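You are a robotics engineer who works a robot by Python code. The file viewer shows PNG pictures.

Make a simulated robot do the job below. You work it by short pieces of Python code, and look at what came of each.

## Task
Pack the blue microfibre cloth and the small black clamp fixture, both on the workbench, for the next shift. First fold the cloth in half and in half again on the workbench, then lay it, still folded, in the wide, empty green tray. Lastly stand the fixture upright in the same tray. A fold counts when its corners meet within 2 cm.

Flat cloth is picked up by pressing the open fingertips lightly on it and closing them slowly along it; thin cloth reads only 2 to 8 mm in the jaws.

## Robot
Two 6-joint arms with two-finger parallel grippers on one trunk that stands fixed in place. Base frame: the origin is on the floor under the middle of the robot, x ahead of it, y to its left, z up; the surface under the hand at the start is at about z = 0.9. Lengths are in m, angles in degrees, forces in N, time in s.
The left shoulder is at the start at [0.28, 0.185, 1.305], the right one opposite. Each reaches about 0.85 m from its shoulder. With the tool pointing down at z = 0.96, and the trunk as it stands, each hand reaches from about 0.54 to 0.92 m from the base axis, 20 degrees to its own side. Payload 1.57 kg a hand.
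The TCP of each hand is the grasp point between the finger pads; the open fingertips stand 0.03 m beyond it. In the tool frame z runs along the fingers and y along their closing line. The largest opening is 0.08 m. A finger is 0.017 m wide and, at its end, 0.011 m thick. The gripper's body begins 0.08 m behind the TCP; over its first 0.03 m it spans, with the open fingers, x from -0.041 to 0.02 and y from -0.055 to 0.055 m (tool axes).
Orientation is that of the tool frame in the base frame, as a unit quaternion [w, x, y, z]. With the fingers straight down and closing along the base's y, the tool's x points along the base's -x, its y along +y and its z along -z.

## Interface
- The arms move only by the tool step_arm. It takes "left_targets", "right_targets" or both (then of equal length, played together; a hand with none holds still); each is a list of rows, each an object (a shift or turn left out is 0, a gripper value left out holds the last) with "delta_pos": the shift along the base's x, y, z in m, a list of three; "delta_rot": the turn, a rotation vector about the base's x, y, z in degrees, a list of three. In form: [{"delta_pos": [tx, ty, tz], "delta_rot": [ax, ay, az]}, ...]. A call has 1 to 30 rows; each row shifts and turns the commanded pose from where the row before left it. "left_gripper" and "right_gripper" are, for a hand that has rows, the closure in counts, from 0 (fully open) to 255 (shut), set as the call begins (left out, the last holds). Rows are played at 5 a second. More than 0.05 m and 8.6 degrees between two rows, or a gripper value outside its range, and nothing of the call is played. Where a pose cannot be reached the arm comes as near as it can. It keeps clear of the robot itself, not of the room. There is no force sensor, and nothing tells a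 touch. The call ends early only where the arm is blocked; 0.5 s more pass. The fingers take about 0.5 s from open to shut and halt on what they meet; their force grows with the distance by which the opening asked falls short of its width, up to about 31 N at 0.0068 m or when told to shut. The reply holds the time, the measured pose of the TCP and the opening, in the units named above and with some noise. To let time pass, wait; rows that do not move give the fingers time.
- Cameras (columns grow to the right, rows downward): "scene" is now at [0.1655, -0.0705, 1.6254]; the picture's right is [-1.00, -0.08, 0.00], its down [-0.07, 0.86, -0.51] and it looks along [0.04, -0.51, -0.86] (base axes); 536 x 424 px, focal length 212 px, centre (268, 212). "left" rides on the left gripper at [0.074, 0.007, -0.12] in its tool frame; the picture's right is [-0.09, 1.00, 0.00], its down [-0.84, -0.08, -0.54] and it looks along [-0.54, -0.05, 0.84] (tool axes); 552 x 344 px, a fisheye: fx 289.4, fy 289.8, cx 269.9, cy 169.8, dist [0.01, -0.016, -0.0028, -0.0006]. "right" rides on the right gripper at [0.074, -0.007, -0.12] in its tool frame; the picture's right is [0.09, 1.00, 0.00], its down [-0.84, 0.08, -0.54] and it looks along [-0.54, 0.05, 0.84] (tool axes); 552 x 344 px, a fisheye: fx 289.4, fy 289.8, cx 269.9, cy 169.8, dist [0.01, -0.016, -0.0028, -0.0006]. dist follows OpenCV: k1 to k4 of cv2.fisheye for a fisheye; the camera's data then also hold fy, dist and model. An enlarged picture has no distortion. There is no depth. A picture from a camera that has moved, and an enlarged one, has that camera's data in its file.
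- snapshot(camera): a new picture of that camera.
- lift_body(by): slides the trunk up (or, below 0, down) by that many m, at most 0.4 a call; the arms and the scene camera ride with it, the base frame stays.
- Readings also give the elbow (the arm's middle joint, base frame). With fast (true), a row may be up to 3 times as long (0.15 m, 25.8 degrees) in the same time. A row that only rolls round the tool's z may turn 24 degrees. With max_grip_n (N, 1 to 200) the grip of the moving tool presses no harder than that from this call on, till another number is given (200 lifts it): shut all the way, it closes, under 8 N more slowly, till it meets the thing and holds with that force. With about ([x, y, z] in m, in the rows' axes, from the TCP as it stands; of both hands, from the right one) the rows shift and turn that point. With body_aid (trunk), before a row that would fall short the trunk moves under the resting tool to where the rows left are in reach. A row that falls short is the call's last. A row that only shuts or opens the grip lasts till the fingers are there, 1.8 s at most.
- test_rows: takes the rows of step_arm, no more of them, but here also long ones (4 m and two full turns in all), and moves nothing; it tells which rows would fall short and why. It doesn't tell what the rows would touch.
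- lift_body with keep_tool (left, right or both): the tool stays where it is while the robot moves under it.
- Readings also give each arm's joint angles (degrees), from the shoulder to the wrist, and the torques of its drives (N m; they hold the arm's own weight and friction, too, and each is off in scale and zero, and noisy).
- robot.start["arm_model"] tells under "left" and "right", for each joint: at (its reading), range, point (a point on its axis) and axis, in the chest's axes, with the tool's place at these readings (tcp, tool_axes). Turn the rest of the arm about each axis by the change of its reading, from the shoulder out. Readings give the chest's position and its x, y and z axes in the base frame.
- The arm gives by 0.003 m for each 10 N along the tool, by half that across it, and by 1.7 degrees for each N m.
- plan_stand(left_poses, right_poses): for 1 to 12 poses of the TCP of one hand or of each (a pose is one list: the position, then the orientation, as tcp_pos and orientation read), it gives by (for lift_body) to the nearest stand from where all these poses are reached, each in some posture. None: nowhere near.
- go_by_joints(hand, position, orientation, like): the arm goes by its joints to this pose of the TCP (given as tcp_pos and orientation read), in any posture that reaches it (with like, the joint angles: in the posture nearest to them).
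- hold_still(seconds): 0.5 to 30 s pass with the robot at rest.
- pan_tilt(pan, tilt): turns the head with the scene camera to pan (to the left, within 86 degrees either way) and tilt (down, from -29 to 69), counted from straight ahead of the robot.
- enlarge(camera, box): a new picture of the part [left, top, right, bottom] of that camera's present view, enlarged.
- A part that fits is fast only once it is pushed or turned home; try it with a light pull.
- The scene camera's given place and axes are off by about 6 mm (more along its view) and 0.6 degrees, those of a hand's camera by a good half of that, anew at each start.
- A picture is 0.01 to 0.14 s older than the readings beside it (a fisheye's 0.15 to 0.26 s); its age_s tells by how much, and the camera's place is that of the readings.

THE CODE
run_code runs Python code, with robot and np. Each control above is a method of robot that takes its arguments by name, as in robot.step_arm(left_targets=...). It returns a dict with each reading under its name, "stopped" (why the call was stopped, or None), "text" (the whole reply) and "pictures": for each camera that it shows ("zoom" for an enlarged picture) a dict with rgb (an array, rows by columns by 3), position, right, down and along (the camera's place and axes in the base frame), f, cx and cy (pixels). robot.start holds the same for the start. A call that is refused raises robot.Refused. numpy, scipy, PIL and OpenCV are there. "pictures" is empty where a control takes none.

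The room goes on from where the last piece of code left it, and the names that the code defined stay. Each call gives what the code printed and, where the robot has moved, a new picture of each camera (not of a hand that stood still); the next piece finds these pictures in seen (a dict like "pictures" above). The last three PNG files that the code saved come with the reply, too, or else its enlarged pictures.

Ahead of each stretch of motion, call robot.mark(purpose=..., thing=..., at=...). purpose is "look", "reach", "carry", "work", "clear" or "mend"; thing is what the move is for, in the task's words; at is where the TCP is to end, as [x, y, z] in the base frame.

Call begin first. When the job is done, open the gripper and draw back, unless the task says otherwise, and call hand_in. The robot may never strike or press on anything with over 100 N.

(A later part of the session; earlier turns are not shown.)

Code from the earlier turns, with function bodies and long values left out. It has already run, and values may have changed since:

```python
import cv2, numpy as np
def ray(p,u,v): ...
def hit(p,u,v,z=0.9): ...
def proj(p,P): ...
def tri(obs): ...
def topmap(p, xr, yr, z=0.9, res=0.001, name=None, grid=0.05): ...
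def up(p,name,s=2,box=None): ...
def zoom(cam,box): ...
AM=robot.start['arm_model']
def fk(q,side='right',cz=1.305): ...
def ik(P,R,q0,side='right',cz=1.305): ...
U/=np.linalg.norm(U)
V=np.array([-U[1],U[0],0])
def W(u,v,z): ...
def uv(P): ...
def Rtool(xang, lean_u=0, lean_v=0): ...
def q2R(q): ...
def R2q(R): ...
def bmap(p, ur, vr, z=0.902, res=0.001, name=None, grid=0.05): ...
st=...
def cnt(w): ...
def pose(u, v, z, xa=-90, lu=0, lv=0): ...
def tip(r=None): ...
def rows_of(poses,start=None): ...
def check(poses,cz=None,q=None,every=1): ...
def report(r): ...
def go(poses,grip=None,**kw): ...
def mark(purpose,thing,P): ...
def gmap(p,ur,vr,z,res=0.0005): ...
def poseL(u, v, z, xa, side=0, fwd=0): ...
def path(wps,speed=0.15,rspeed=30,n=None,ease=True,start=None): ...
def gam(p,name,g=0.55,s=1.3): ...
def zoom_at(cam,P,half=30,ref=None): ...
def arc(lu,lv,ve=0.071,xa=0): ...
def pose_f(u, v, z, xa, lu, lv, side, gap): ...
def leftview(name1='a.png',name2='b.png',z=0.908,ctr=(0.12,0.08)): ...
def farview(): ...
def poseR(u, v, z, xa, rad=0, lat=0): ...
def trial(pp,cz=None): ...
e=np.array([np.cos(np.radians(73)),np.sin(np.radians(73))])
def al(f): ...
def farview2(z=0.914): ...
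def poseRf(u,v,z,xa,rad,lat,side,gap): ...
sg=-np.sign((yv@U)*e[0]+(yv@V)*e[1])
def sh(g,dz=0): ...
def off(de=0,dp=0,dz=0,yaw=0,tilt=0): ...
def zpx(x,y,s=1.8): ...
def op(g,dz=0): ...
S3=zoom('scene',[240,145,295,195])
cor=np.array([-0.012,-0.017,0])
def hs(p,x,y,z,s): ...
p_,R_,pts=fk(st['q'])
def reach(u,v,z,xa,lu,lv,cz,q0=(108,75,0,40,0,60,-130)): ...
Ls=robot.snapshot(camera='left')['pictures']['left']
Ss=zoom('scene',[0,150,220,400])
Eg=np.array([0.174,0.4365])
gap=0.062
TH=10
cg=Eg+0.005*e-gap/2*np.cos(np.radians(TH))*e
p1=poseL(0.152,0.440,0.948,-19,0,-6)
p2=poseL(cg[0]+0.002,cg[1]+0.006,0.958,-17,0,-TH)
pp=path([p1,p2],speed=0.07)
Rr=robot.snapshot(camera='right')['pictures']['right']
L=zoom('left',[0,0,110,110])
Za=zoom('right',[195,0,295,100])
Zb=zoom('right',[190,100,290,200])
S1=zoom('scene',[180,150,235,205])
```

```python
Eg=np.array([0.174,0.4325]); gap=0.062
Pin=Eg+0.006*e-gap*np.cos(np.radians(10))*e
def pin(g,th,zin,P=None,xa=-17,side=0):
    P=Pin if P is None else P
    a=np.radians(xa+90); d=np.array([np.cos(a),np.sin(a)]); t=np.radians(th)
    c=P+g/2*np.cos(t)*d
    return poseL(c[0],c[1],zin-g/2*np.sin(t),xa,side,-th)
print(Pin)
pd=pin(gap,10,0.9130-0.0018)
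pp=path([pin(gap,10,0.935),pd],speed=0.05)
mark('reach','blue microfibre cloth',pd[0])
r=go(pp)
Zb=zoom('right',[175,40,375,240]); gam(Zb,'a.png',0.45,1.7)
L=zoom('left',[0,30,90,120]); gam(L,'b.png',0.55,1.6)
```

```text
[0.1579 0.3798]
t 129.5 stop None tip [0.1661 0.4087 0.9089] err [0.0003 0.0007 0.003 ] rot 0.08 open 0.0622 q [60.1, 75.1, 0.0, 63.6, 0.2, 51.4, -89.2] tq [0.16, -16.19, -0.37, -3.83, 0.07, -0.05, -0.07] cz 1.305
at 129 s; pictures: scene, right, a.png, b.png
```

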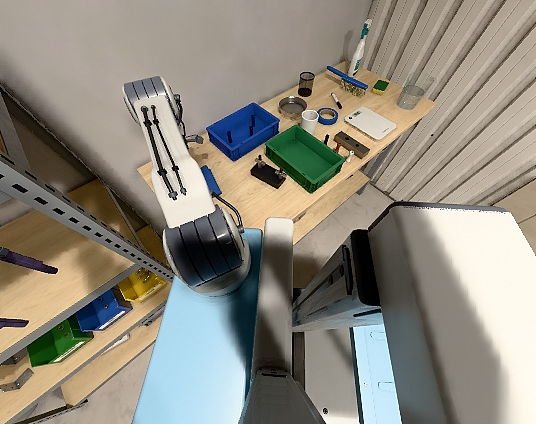

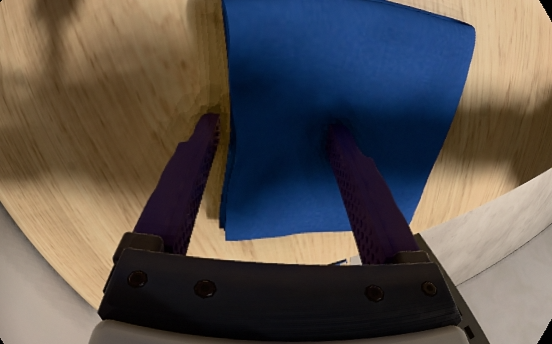

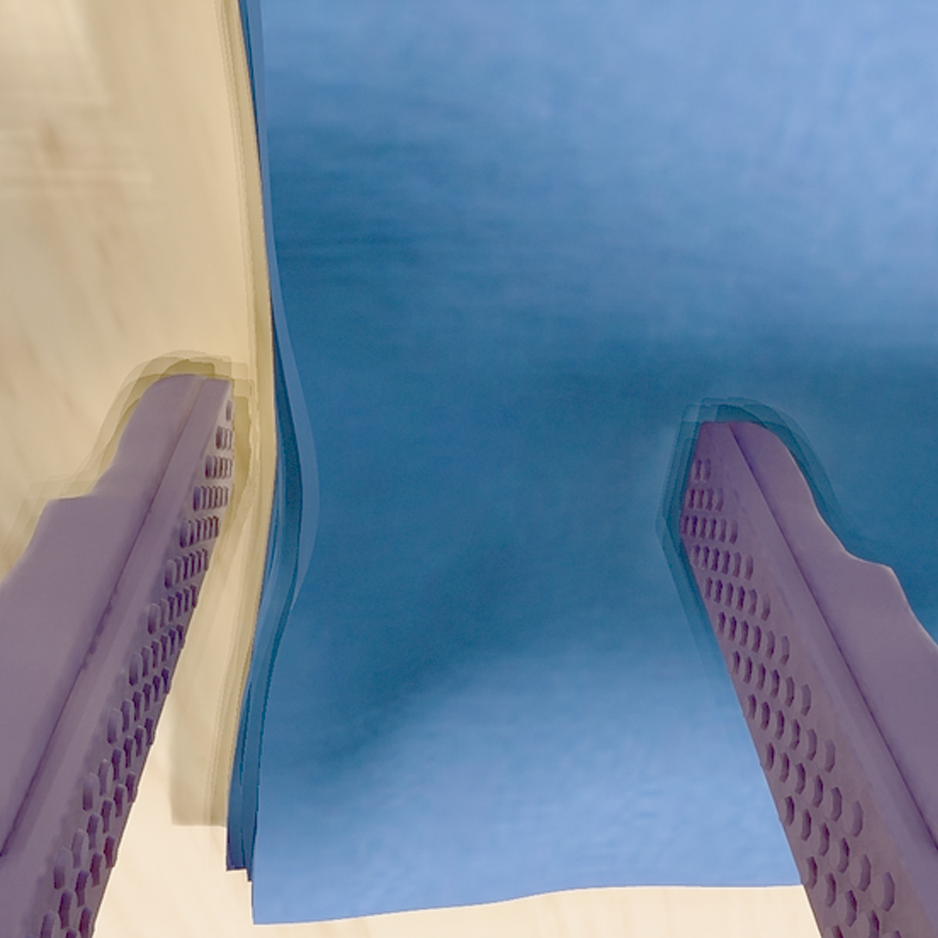

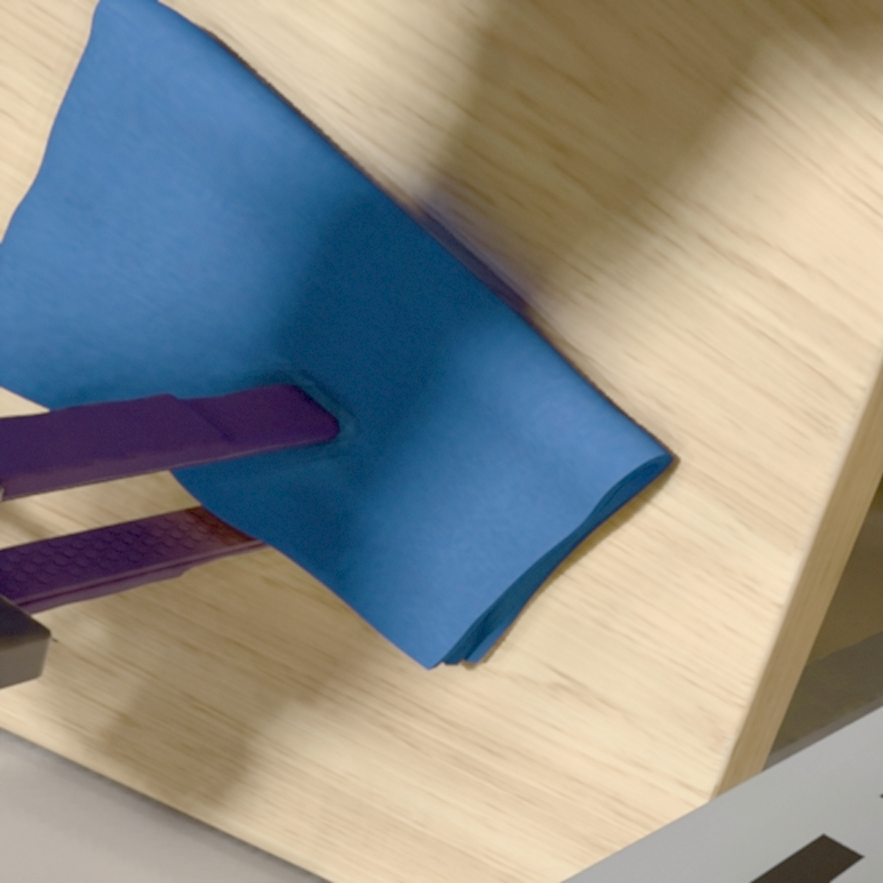

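```python
mark('reach','blue microfibre cloth',pin(0.02,16,0.9088)[0])
r=go([pin(0.054,10.3,0.9098),pin(0.045,11,0.9088),pin(0.043,11.3,0.9088)],grip=cnt(0.043),max_grip_n=25)
Zb=zoom('right',[175,40,375,240]); gam(Zb,'a.png',0.45,1.7)
L=zoom('left',[0,30,90,120]); gam(L,'b.png',0.55,1.6)
```

```text
t 131.1 stop None tip [0.1623 0.4007 0.9077] err [0.0019 0.0007 0.0031] rot 0.25 open 0.0422 q [60.0, 74.9, 0.0, 64.7, 0.1, 51.9, -89.1] tq [0.43, -16.08, -0.48, -2.86, 0.06, -0.16, -0.09] cz 1.305
at 131 s; pictures: scene, right, a.png, b.png
```

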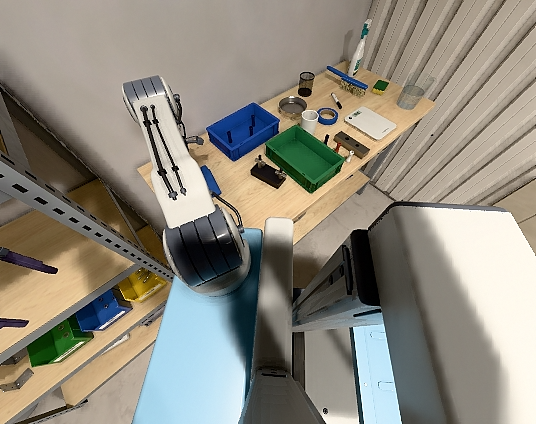

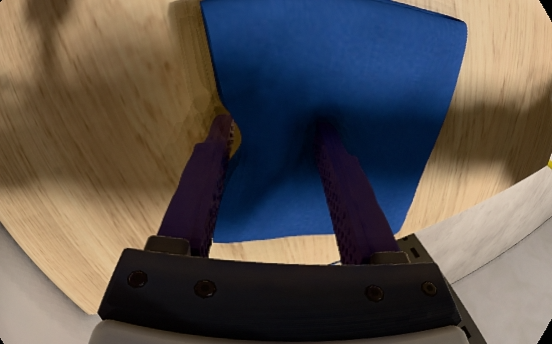

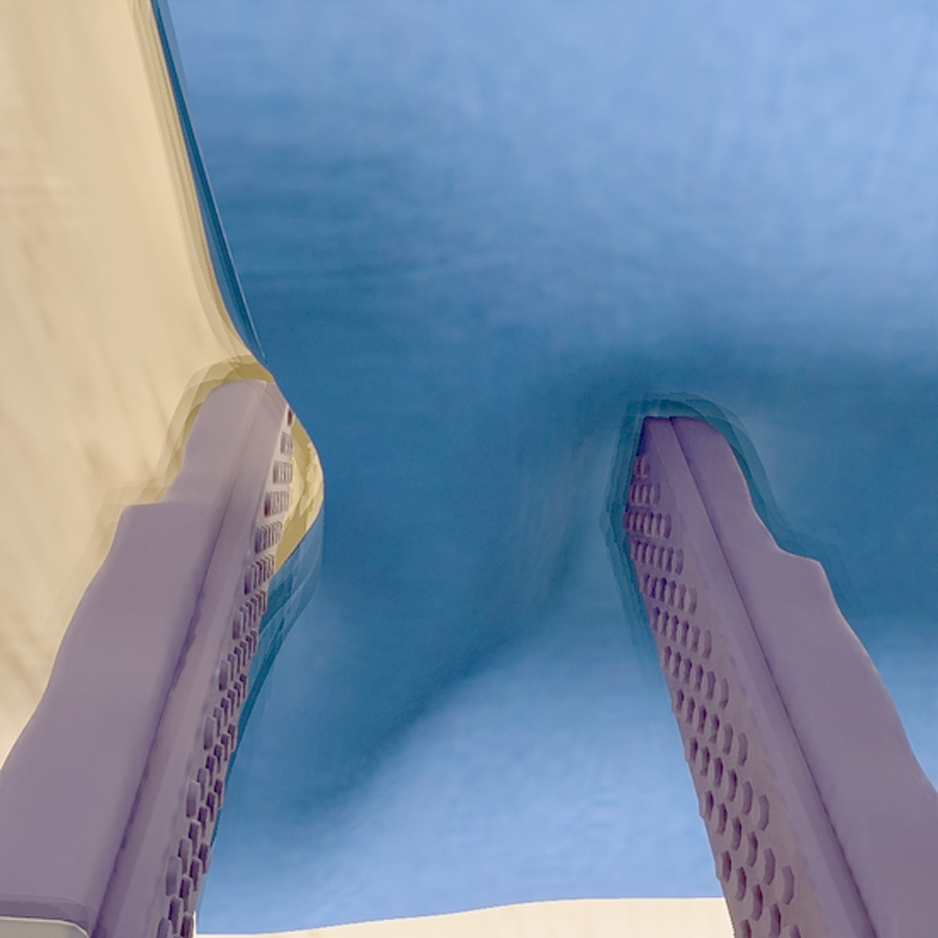

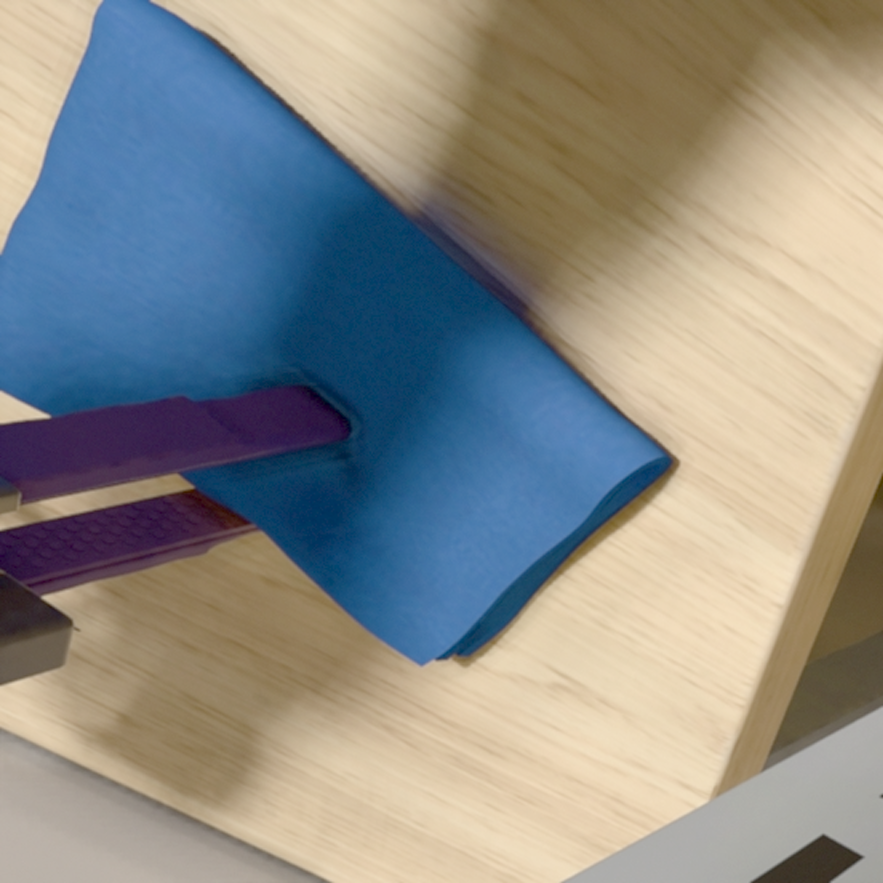

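```python
r=go([pin(0.036,12.8,0.9086),pin(0.030,14.5,0.9086)],grip=cnt(0.029),max_grip_n=25)
r=go([pin(0.022,16,0.9088),pin(0.017,17,0.909),pin(0.017,17,0.909),pin(0.017,17,0.909)],grip=255,max_grip_n=25)
Zb=zoom('right',[175,40,375,240]); gam(Zb,'a.png',0.45,1.7)
L=zoom('left',[0,30,90,120]); gam(L,'b.png',0.55,1.6)
```

```text
t 132.8 stop None tip [0.1619 0.3954 0.9067] err [ 0.0014 -0.0011  0.0018] rot 0.12 open 0.0285 q [60.1, 76.4, 0.0, 61.5, 0.4, 56.6, -89.4] tq [0.12, -15.61, -0.54, -3.75, 0.1, -0.07, -0.07] cz 1.305
t 134.1 stop None tip [0.1612 0.3903 0.9114] err [ 0.0012 -0.0025  0.0049] rot 0.14 open 0.0143 q [60.1, 77.4, 0.0, 59.1, 0.4, 60.4, -89.4] tq [0.6, -13.78, -0.37, -2.83, 0.13, 0.03, -0.09] cz 1.305
at 134 s; pictures: scene, right, a.png, b.png
```

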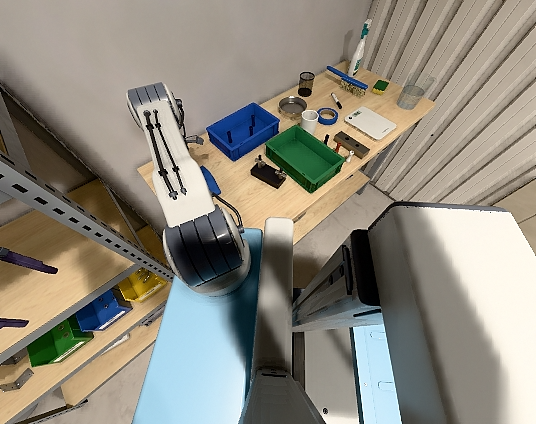

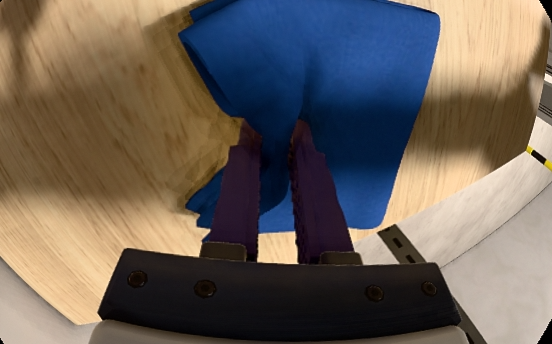

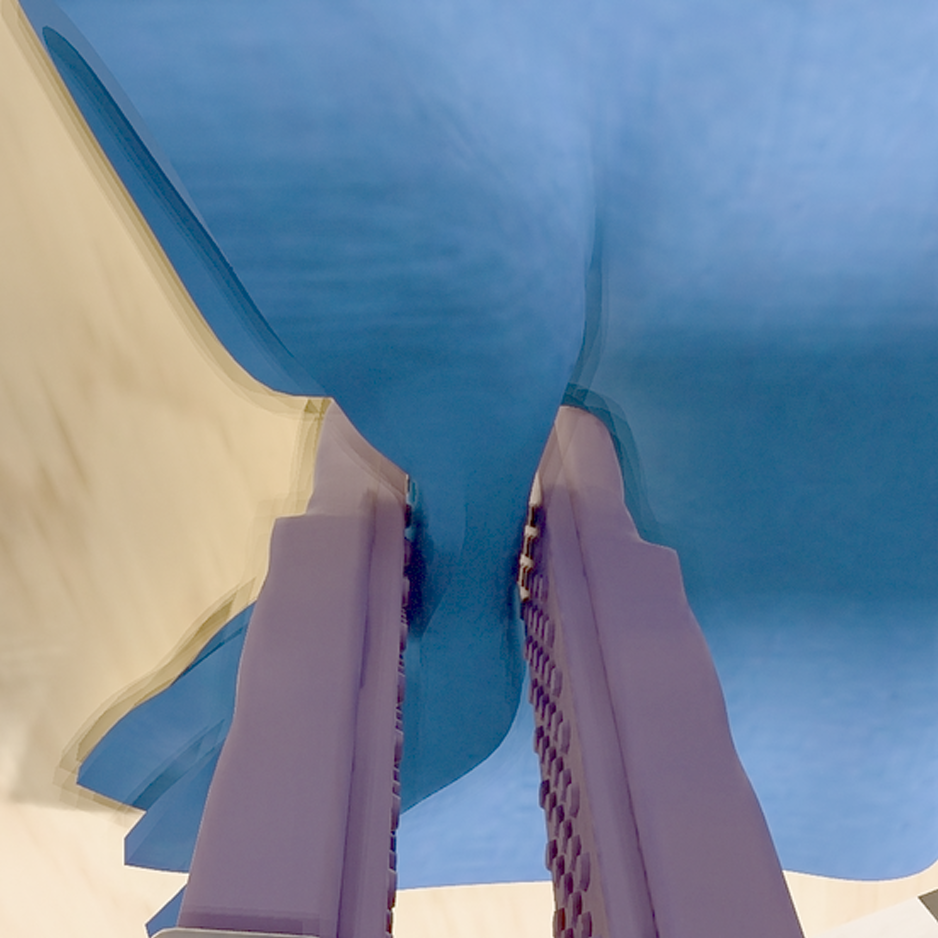

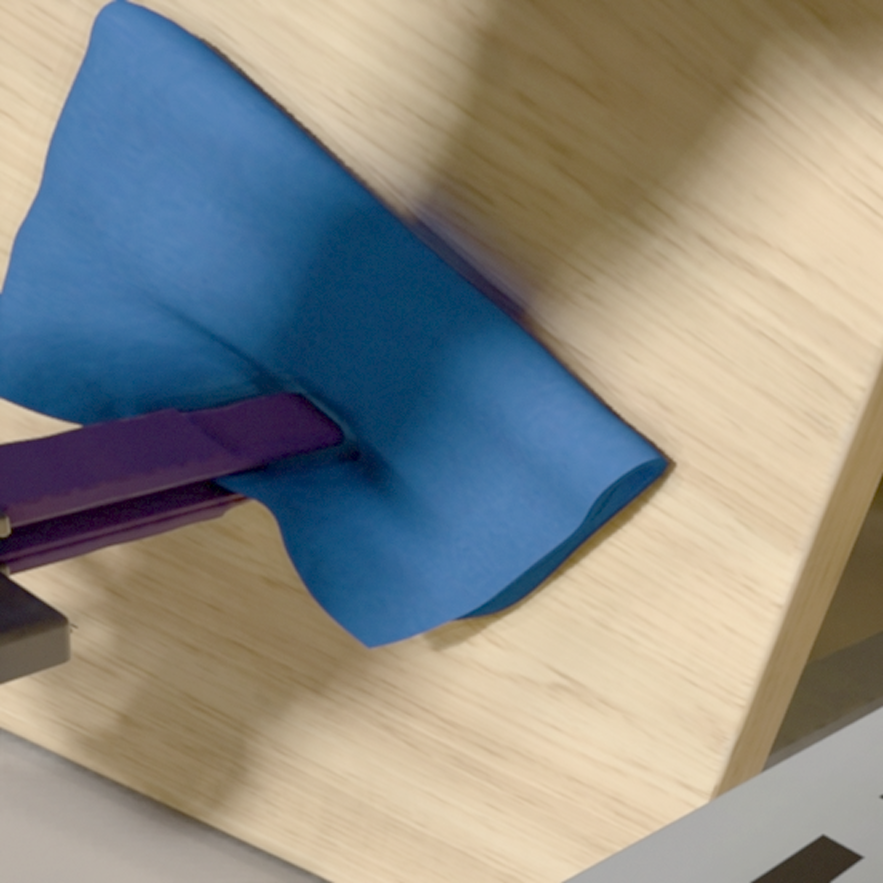

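```python
mark('carry','blue microfibre cloth',pose(0.594,0.138,0.915,0,-4,16)[0])
p1=poseL(0.160,0.383,0.945,-17,0,-17); p2=poseL(0.158,0.362,0.985,-16,0,-17)
pp=path([p1,p2],speed=0.07); check(pp,every=3)
r=go(pp)
Rr=robot.snapshot(camera='right')['pictures']['right']; gam(Rr,'a.png',0.5,1.8)
L=zoom('left',[0,15,100,115]); gam(L,'b.png',0.55,1.6)
```

```text
0 tip [0.16  0.387 0.914] q [ 60.  77.   0.  60.   0.  60. -89.] err 0.0 0.0 elb [0.12 0.24 1.35]
3 tip [0.16  0.382 0.948] q [ 60.  71.   0.  66.   0.  60. -89.] err 0.0 0.0 elb [0.12 0.24 1.38]
6 tip [0.158 0.366 0.979] q [ 60.  64.   0.  74.  -0.  59. -90.] err 0.0 0.0 elb [0.12 0.23 1.42]
7 tip [0.158 0.362 0.985] q [ 61.  63.   0.  76.  -0.  58. -90.] err 0.0 0.0 elb [0.12 0.22 1.42]
t 136.2 stop None tip [0.1582 0.3641 0.9877] err [ 0.0013 -0.0016  0.0027] rot 0.13 open 0.0133 q [60.4, 62.6, 0.0, 75.6, -0.3, 58.9, -90.1] tq [-0.08, -17.05, -0.37, -3.48, -0.06, 0.39, -0.16] cz 1.305
at 136 s; pictures: scene, right, a.png, b.png
```

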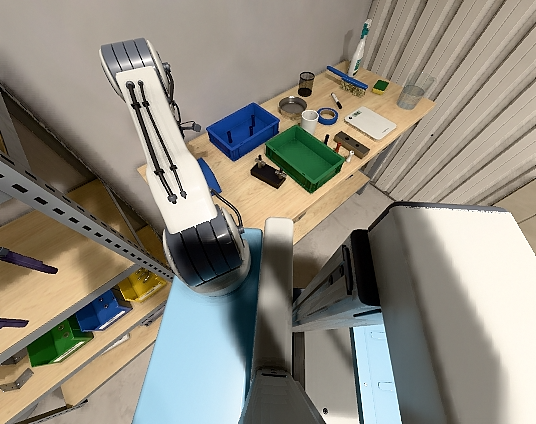

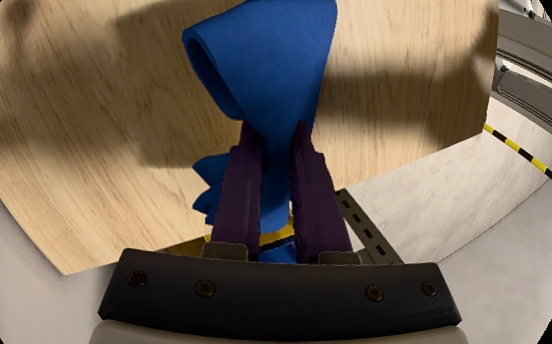

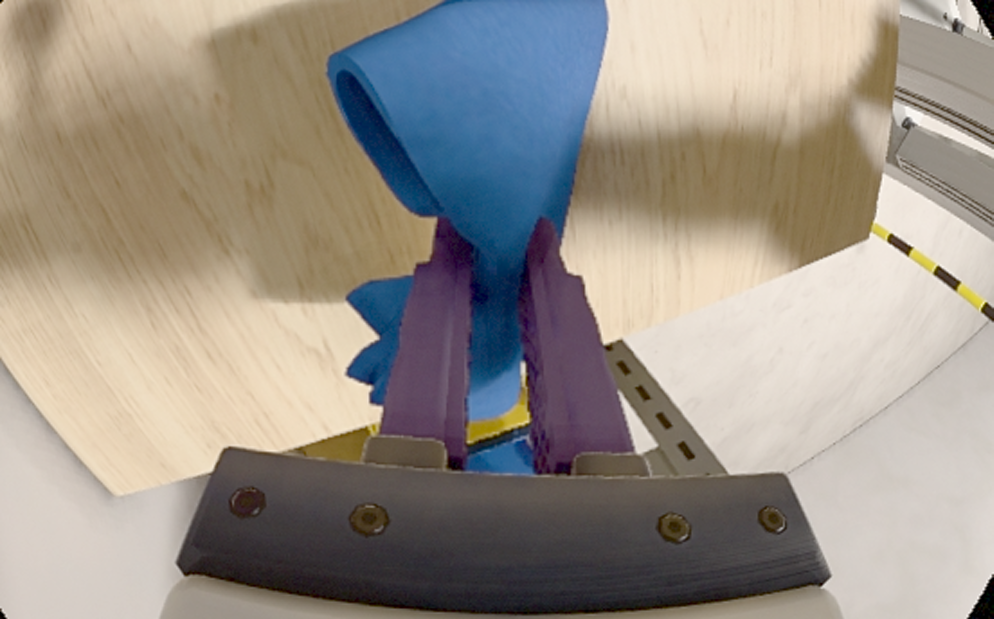

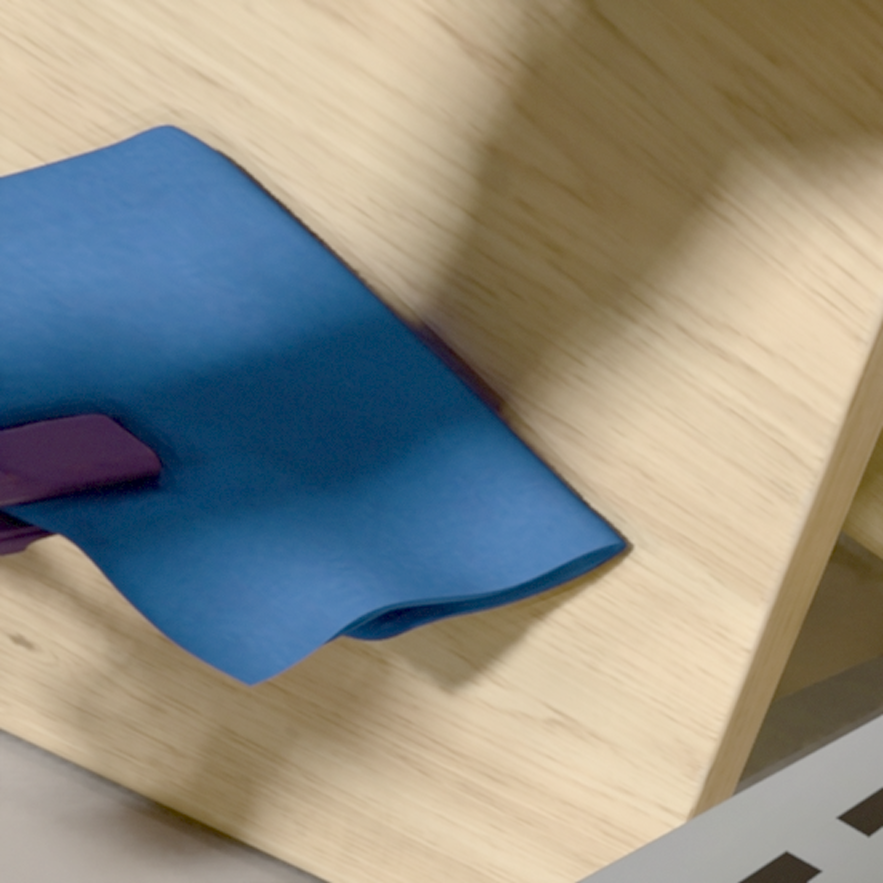

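```python
wp=[poseL(0.175,0.335,1.045,-15,0,-17),poseL(0.25,0.285,1.11,-11,0,-17),poseL(0.42,0.19,1.13,-5,0,-17),poseL(0.555,0.105,1.12,-1,0,-18),poseL(0.595,0.085,1.10,-0.7,1,-19)]
pp=path(wp,speed=0.15); q=check(pp,every=2); print(len(pp))
t=robot.test_rows(right_targets=rows_of(pp)); print(t['text'][:600])
```

```text
0 tip [0.16  0.356 1.   ] q [ 61.  60.   0.  78.  -0.  59. -91.] err 0.0 0.0 elb [0.12 0.22 1.44]
2 tip [0.169 0.343 1.031] q [ 62.  55.   0.  83.  -1.  60. -92.] err 0.0 0.0 elb [0.12 0.2  1.47]
4 tip [0.185 0.326 1.061] q [ 64.  50.   0.  86.  -2.  61. -95.] err 0.0 0.0 elb [0.12 0.18 1.49]
6 tip [0.218 0.304 1.094] q [  69.   45.    0.   88.   -4.   63. -100.] err 0.0 0.0 elb [0.14 0.16 1.51]
8 tip [0.262 0.277 1.113] q [  74.   43.    0.   89.   -6.   65. -106.] err 0.0 0.0 elb [0.15 0.14 1.52]
10 tip [0.316 0.247 1.122] q [  81.   42.    0.   88.   -9.   66. -114.] err 0.0 0.0 elb [0.18 0.12 1.53]
12 tip [0.376 0.215 1.129] q [  89.   44.    0.   83.  -11.   67. -122.] err 0.0 0.0 elb [0.21 0.11 1.52]
14 tip [0.432 0.183 1.13 ] q [  95.   47.    0.   77.  -13.   69. -130.] err 0.0 0.0 elb [0.23 0.09 1.51]
16 tip [0.48  0.151 1.128] q [ 101.   50.    0.   70.  -15.   71. -138.] err 0.0 0.0 elb [0.26 0.08 1.49]
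18 tip [0.521 0.125 1.124] q [ 105.   55.    0.   61.  -16.   74. -143.] err 0.0 0.0 elb [0.28 0.07 1.46]
20 tip [0.555 0.105 1.12 ] q [ 108.   60.    0.   52.  -16.   77. -148.] err 0.0 0.0 elb [0.3  0.06 1.44]
22 tip [0.582 0.091 1.108] q [ 110.   66.    0.   41.  -17.   80. -151.] err 0.0 0.0 elb [0.32 0.06 1.4 ]
23 tip [0.595 0.085 1.1  ] q [ 111.   70.    0.   35.  -18.   82. -153.] err 0.0 0.0 elb [0.32 0.05 1.38]
24
every row is in reach
at 136 s; pictures: scene
```

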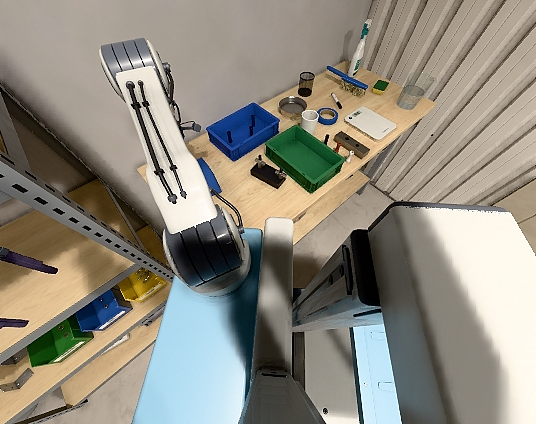

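```python
r=go(pp)
Rr=robot.snapshot(camera='right')['pictures']['right']; gam(Rr,'a.png',0.5,1.8)
S2=zoom('scene',[255,100,365,200]); gam(S2,'b.png',0.6,1.7)
bmap(Rr,(0.42,0.74),(-0.04,0.36),z=0.969,res=0.0004,name='c.png',grid=0.02); print(uv(np.array(Rr['position'])))
```

```text
t 141.8 stop None tip [0.5938 0.085  1.1005] err [0.0009 0.0008 0.0004] rot 0.17 open 0.0131 q [110.8, 69.5, 0.0, 36.0, -18.0, 81.8, -152.5] tq [0.23, -18.35, -0.63, -5.45, -0.34, 0.18, -0.25] cz 1.305
[0.666  0.1403 1.2425]
at 142 s; pictures: scene, right, a.png, b.png, c.png
```

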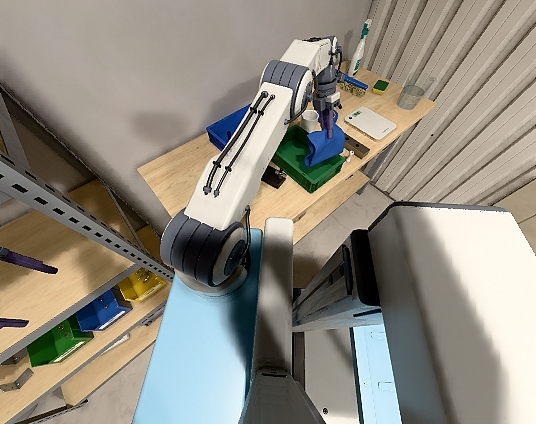

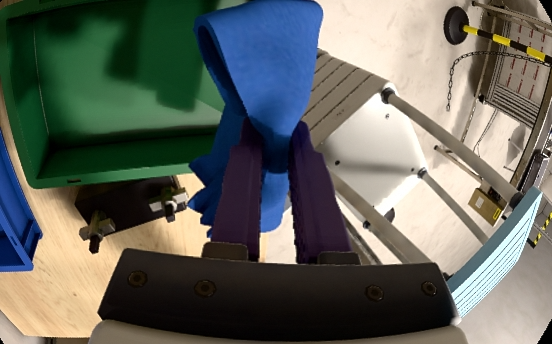

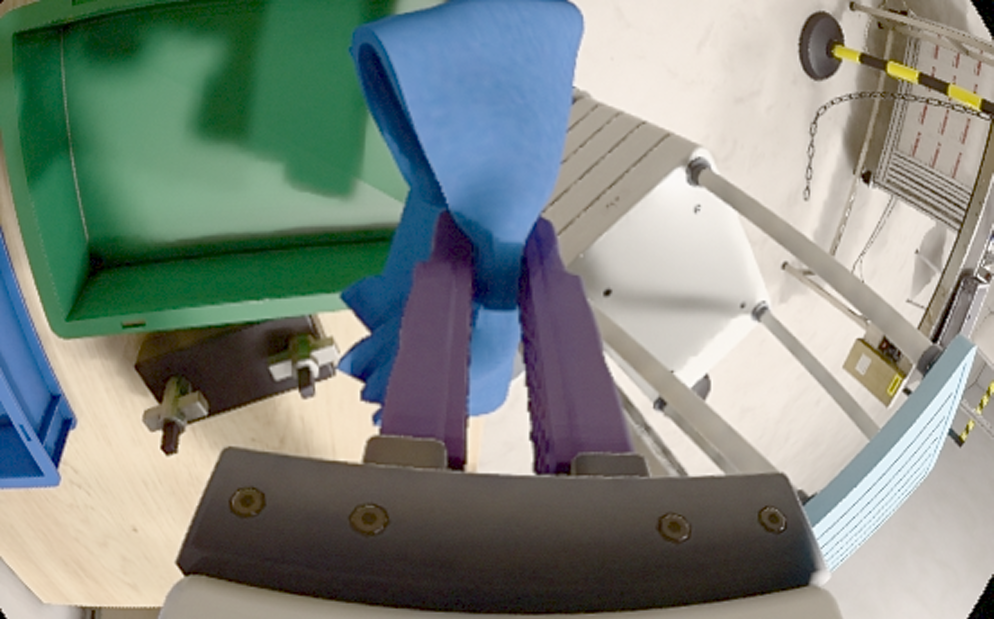

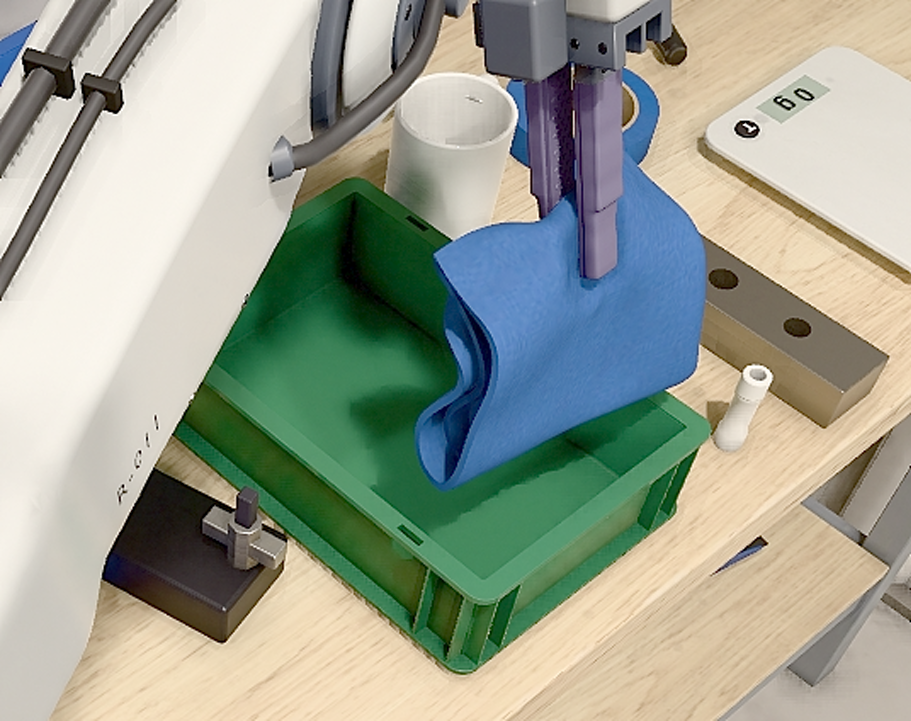

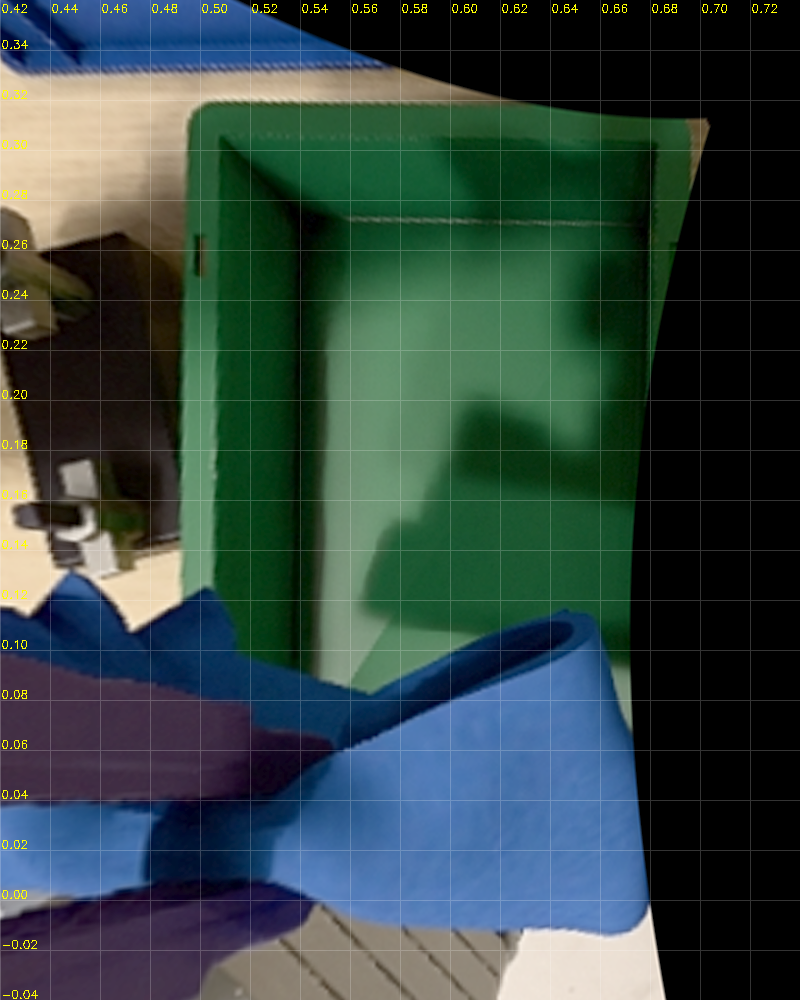

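```python
Pm=np.array(r['right_tcp_pos']); Rm=q2R(r['right_orientation'])
tipin=Pm+0.03*Rm[:,2]+sg*Rm[:,1]*(0.0065+0.009)
print('inner tip',uv(tipin),proj(S2,tipin)*1.7)
for z in (1.105,): print('seen',uv(hit(S2,598/1.7,279/1.7,z)))
for n,pt in (('spine L',(445,488)),('spine R',(692,378)),('spine mid',(570,428)),('A',(436,252))):
    print(n,[hs(S2,*pt,z,1.7).round(3) for z in ((0.99,1.0,1.01,1.02) if n!='A' else (1.09,1.10,1.11,1.12))])
Zt=zoom('right',[170,0,340,110]); gam(Zt,'a.png',0.5,1.7)
Zf=zoom('right',[65,160,215,260]); gam(Zf,'b.png',0.45,1.7)
Zc=zoom('right',[170,130,300,250]); gam(Zc,'c.png',0.45,1.5)
Rtray=Rr
```

```text
inner tip [0.5936 0.0704 1.1055] [[600.3936 297.5023]]
seen [0.6038 0.0803 1.105 ]
spine L [array([0.524, 0.079, 0.99 ]), array([0.516, 0.074, 1.   ]), array([0.508, 0.068, 1.01 ]), array([0.5  , 0.063, 1.02 ])]
spine R [array([0.695, 0.041, 0.99 ]), array([0.684, 0.037, 1.   ]), array([0.673, 0.032, 1.01 ]), array([0.663, 0.028, 1.02 ])]
spine mid [array([0.611, 0.062, 0.99 ]), array([0.602, 0.058, 1.   ]), array([0.592, 0.053, 1.01 ]), array([0.583, 0.048, 1.02 ])]
A [array([0.561, 0.142, 1.09 ]), array([0.551, 0.135, 1.1  ]), array([0.541, 0.127, 1.11 ]), array([0.531, 0.12 , 1.12 ])]
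at 142 s; pictures: a.png, b.png, c.png
```

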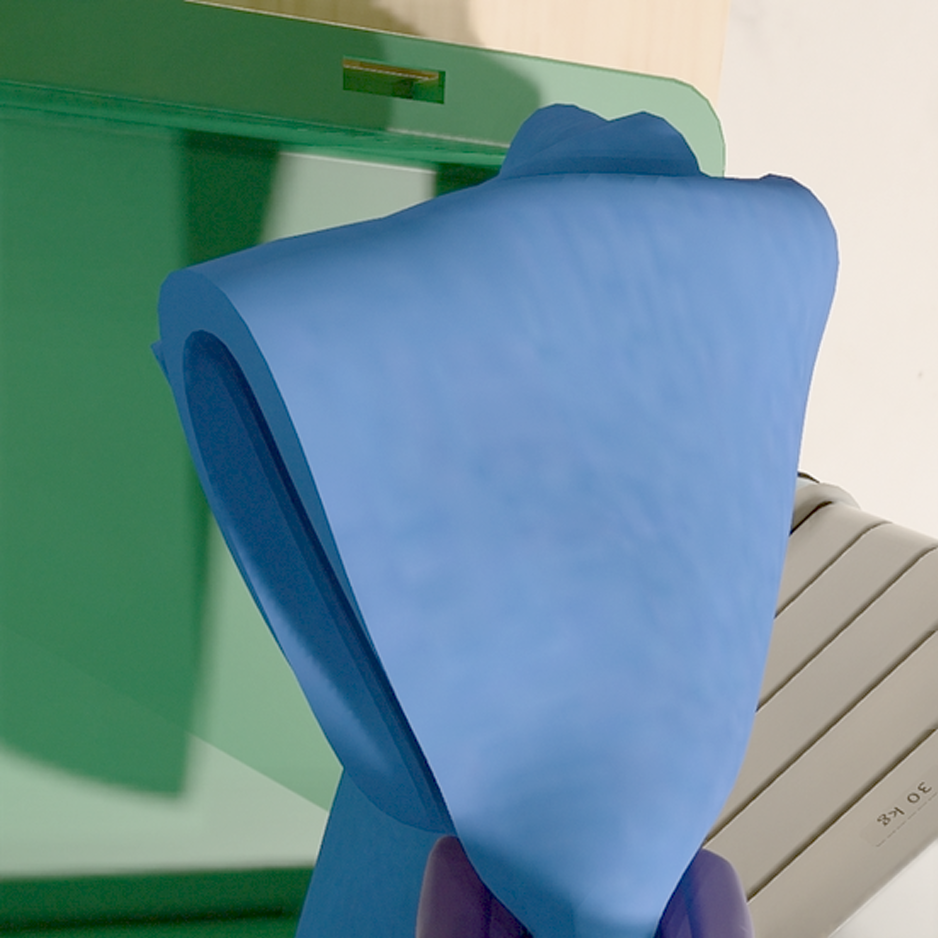

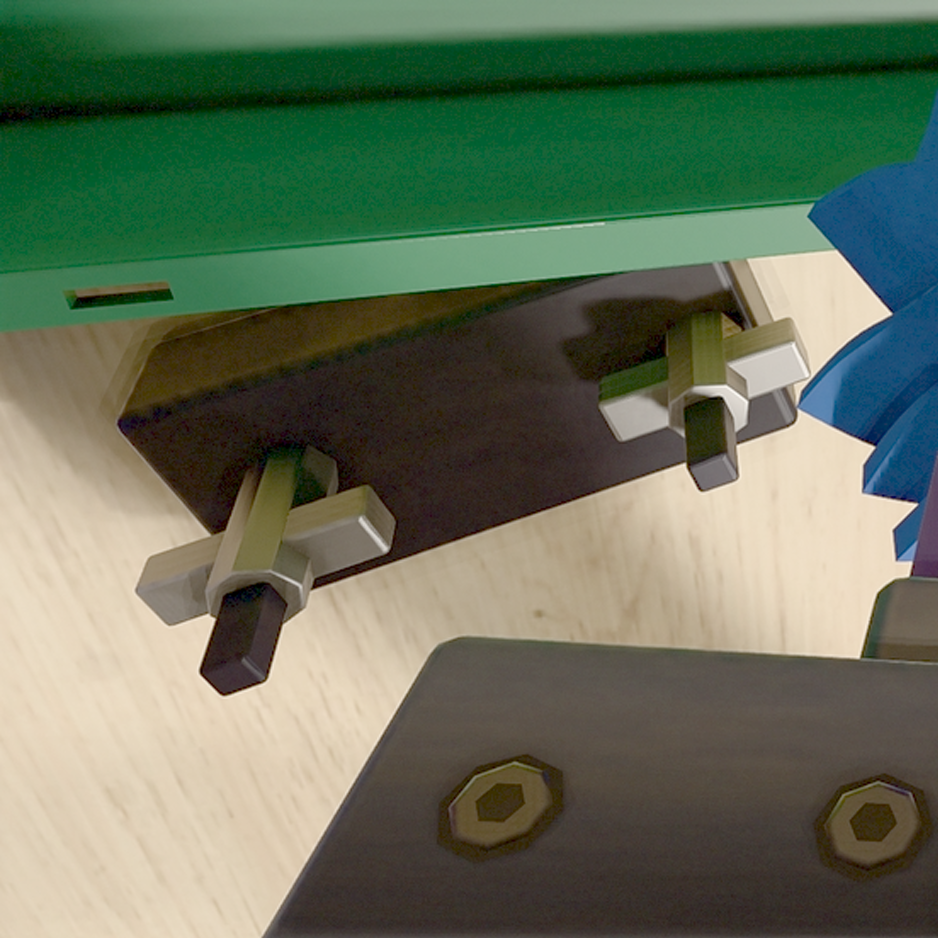

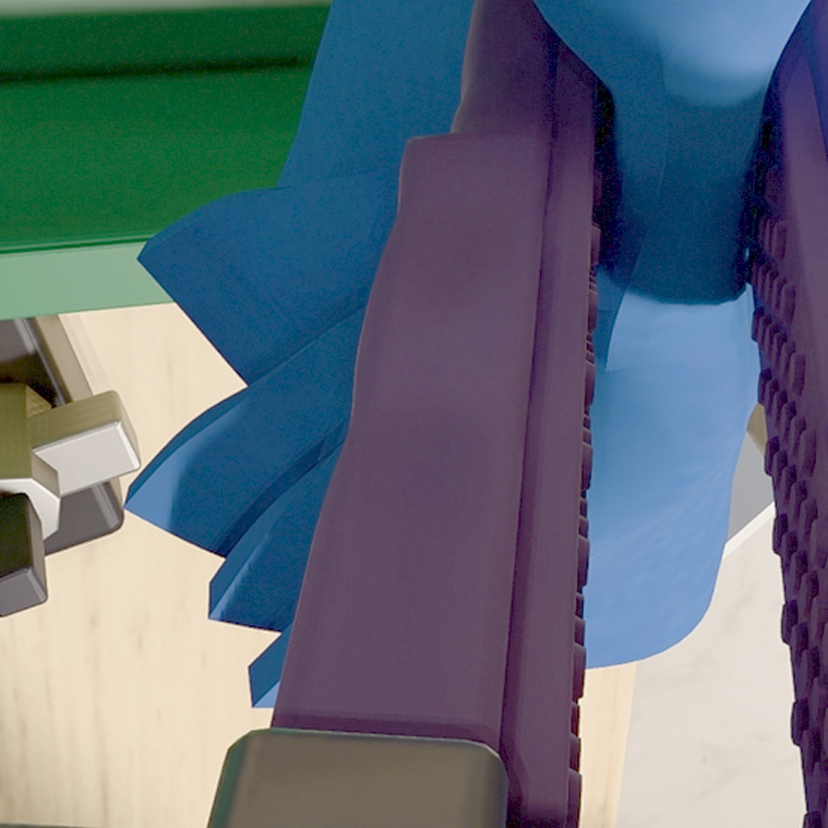

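```python
S2c=dict(S2); S2c['position']=np.array(S2['position'])+cor[0]*U+cor[1]*V+0.004*U*0
for pt in ((560,106),(650,116),(505,172),(695,170),(790,180)):
    print(pt,[uv(hit(Zt,pt[0]/1.7,pt[1]/1.7,z)).round(3) for z in (0.99,1.0,1.01,1.04)])
print('rim inner +u',[uv(hit(Zt,x/1.7,y/1.7,0.969)).round(4) for x,y in ((0,84),(490,148))],'outer corner',uv(hit(Zt,724/1.7,150/1.7,0.969)),uv(hit(Zt,640/1.7,72/1.7,0.969)))
X,er=tri([(Zt,650/1.7,116/1.7),(S2c,693/1.7,376/1.7)]); print(uv(X),er)
X,er=tri([(Zc,252/1.5,705/1.5),(S2c,436/1.7,252/1.7)]); print('A',uv(X),er)
# fixture
for n,a,b in (('post far',(232,675),(305,133)),('post near',(713,472),(577,297))):
    S3c=dict(S3); S3c['position']=S2c['position']
    X,er=tri([(Zf,a[0]/1.7,a[1]/1.7),(S3c,b[0]/1.5,b[1]/1.5)]); print(n,uv(X),er)
print('fixture top',[uv(hit(Zf,x/1.7,y/1.7,0.929)).round(4) for x,y in ((119,422),(797,418),(312,586),(530,288),(725,265))])
```

```text
(560, 106) [array([0.684, 0.053, 0.99 ]), array([0.683, 0.057, 1.   ]), array([0.682, 0.06 , 1.01 ]), array([0.68 , 0.071, 1.04 ])]
(650, 116) [array([0.684, 0.038, 0.99 ]), array([0.683, 0.042, 1.   ]), array([0.682, 0.046, 1.01 ]), array([0.68 , 0.058, 1.04 ])]
(505, 172) [array([0.674, 0.062, 0.99 ]), array([0.674, 0.065, 1.   ]), array([0.674, 0.068, 1.01 ]), array([0.673, 0.077, 1.04 ])]
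(695, 170) [array([0.677, 0.029, 0.99 ]), array([0.677, 0.033, 1.   ]), array([0.676, 0.038, 1.01 ]), array([0.675, 0.051, 1.04 ])]
(790, 180) [array([0.677, 0.011, 0.99 ]), array([0.677, 0.016, 1.   ]), array([0.677, 0.021, 1.01 ]), array([0.675, 0.036, 1.04 ])]
rim inner +u [array([0.679 , 0.1373, 0.969 ]), array([0.678 , 0.0584, 0.969 ])] outer corner [0.6818 0.0141 0.969 ] [0.6914 0.0318 0.969 ]
[0.6848 0.0393 0.9987] [0.0023547684154892963, 0.002354768415489313]
A [0.5359 0.1251 1.1148] [0.0011986200655037726, 0.001198620065503693]
post far [0.4177 0.2536 0.9979] [0.0003462215395749305, 0.00034622153957497304]
post near [0.443  0.1522 0.9858] [0.0007846299515542636, 0.0007846299515543349]
fixture top [array([0.4379, 0.286 , 0.929 ]), array([0.4083, 0.1311, 0.929 ]), array([0.3752, 0.2604, 0.929 ]), array([0.463 , 0.1922, 0.929 ]), array([0.4633, 0.1454, 0.929 ])]
at 142 s; pictures: none, as the robot has not moved
```

```python
mark('carry','blue microfibre cloth',pose(0.587,0.14,0.92,0,-3,10)[0])
wp=[poseL(0.5875,0.087,1.088,-0.7,1,-19),poseL(0.587,0.088,1.06,-0.7,1,-19),poseL(0.587,0.086,1.025,-0.7,1,-19)]
pp=path(wp,speed=0.06); q=check(pp,every=2)
r=go(pp)
Rr=robot.snapshot(camera='right')['pictures']['right']; gam(Rr,'a.png',0.5,1.8)
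S2=zoom('scene',[265,115,355,200]); gam(S2,'b.png',0.55,1.7)
Zt=zoom('right',[170,0,340,110]); gam(Zt,'c.png',0.5,1.7)
```

```text
0 tip [0.59  0.086 1.095] q [ 111.   69.    0.   39.  -18.   80. -152.] err 0.0 0.0 elb [0.32 0.05 1.39]
2 tip [0.587 0.088 1.077] q [ 110.   70.    0.   41.  -18.   77. -151.] err 0.0 0.0 elb [0.32 0.06 1.39]
4 tip [0.587 0.088 1.051] q [ 110.   72.    0.   41.  -18.   75. -150.] err 0.0 0.0 elb [0.33 0.06 1.37]
6 tip [0.587 0.087 1.032] q [ 110.   74.    0.   41.  -19.   73. -149.] err 0.0 0.0 elb [0.33 0.06 1.36]
7 tip [0.587 0.086 1.025] q [ 111.   75.    0.   41.  -19.   73. -149.] err 0.0 0.0 elb [0.33 0.06 1.36]
t 144.3 stop None tip [0.5875 0.0864 1.0258] err [ 0.     -0.0007  0.0007] rot 0.17 open 0.0131 q [110.5, 74.5, 0.0, 40.6, -18.6, 72.9, -149.0] tq [0.17, -18.32, -0.53, -5.2, -0.32, 0.05, -0.21] cz 1.305
at 144 s; pictures: scene, right, a.png, b.png, c.png
```

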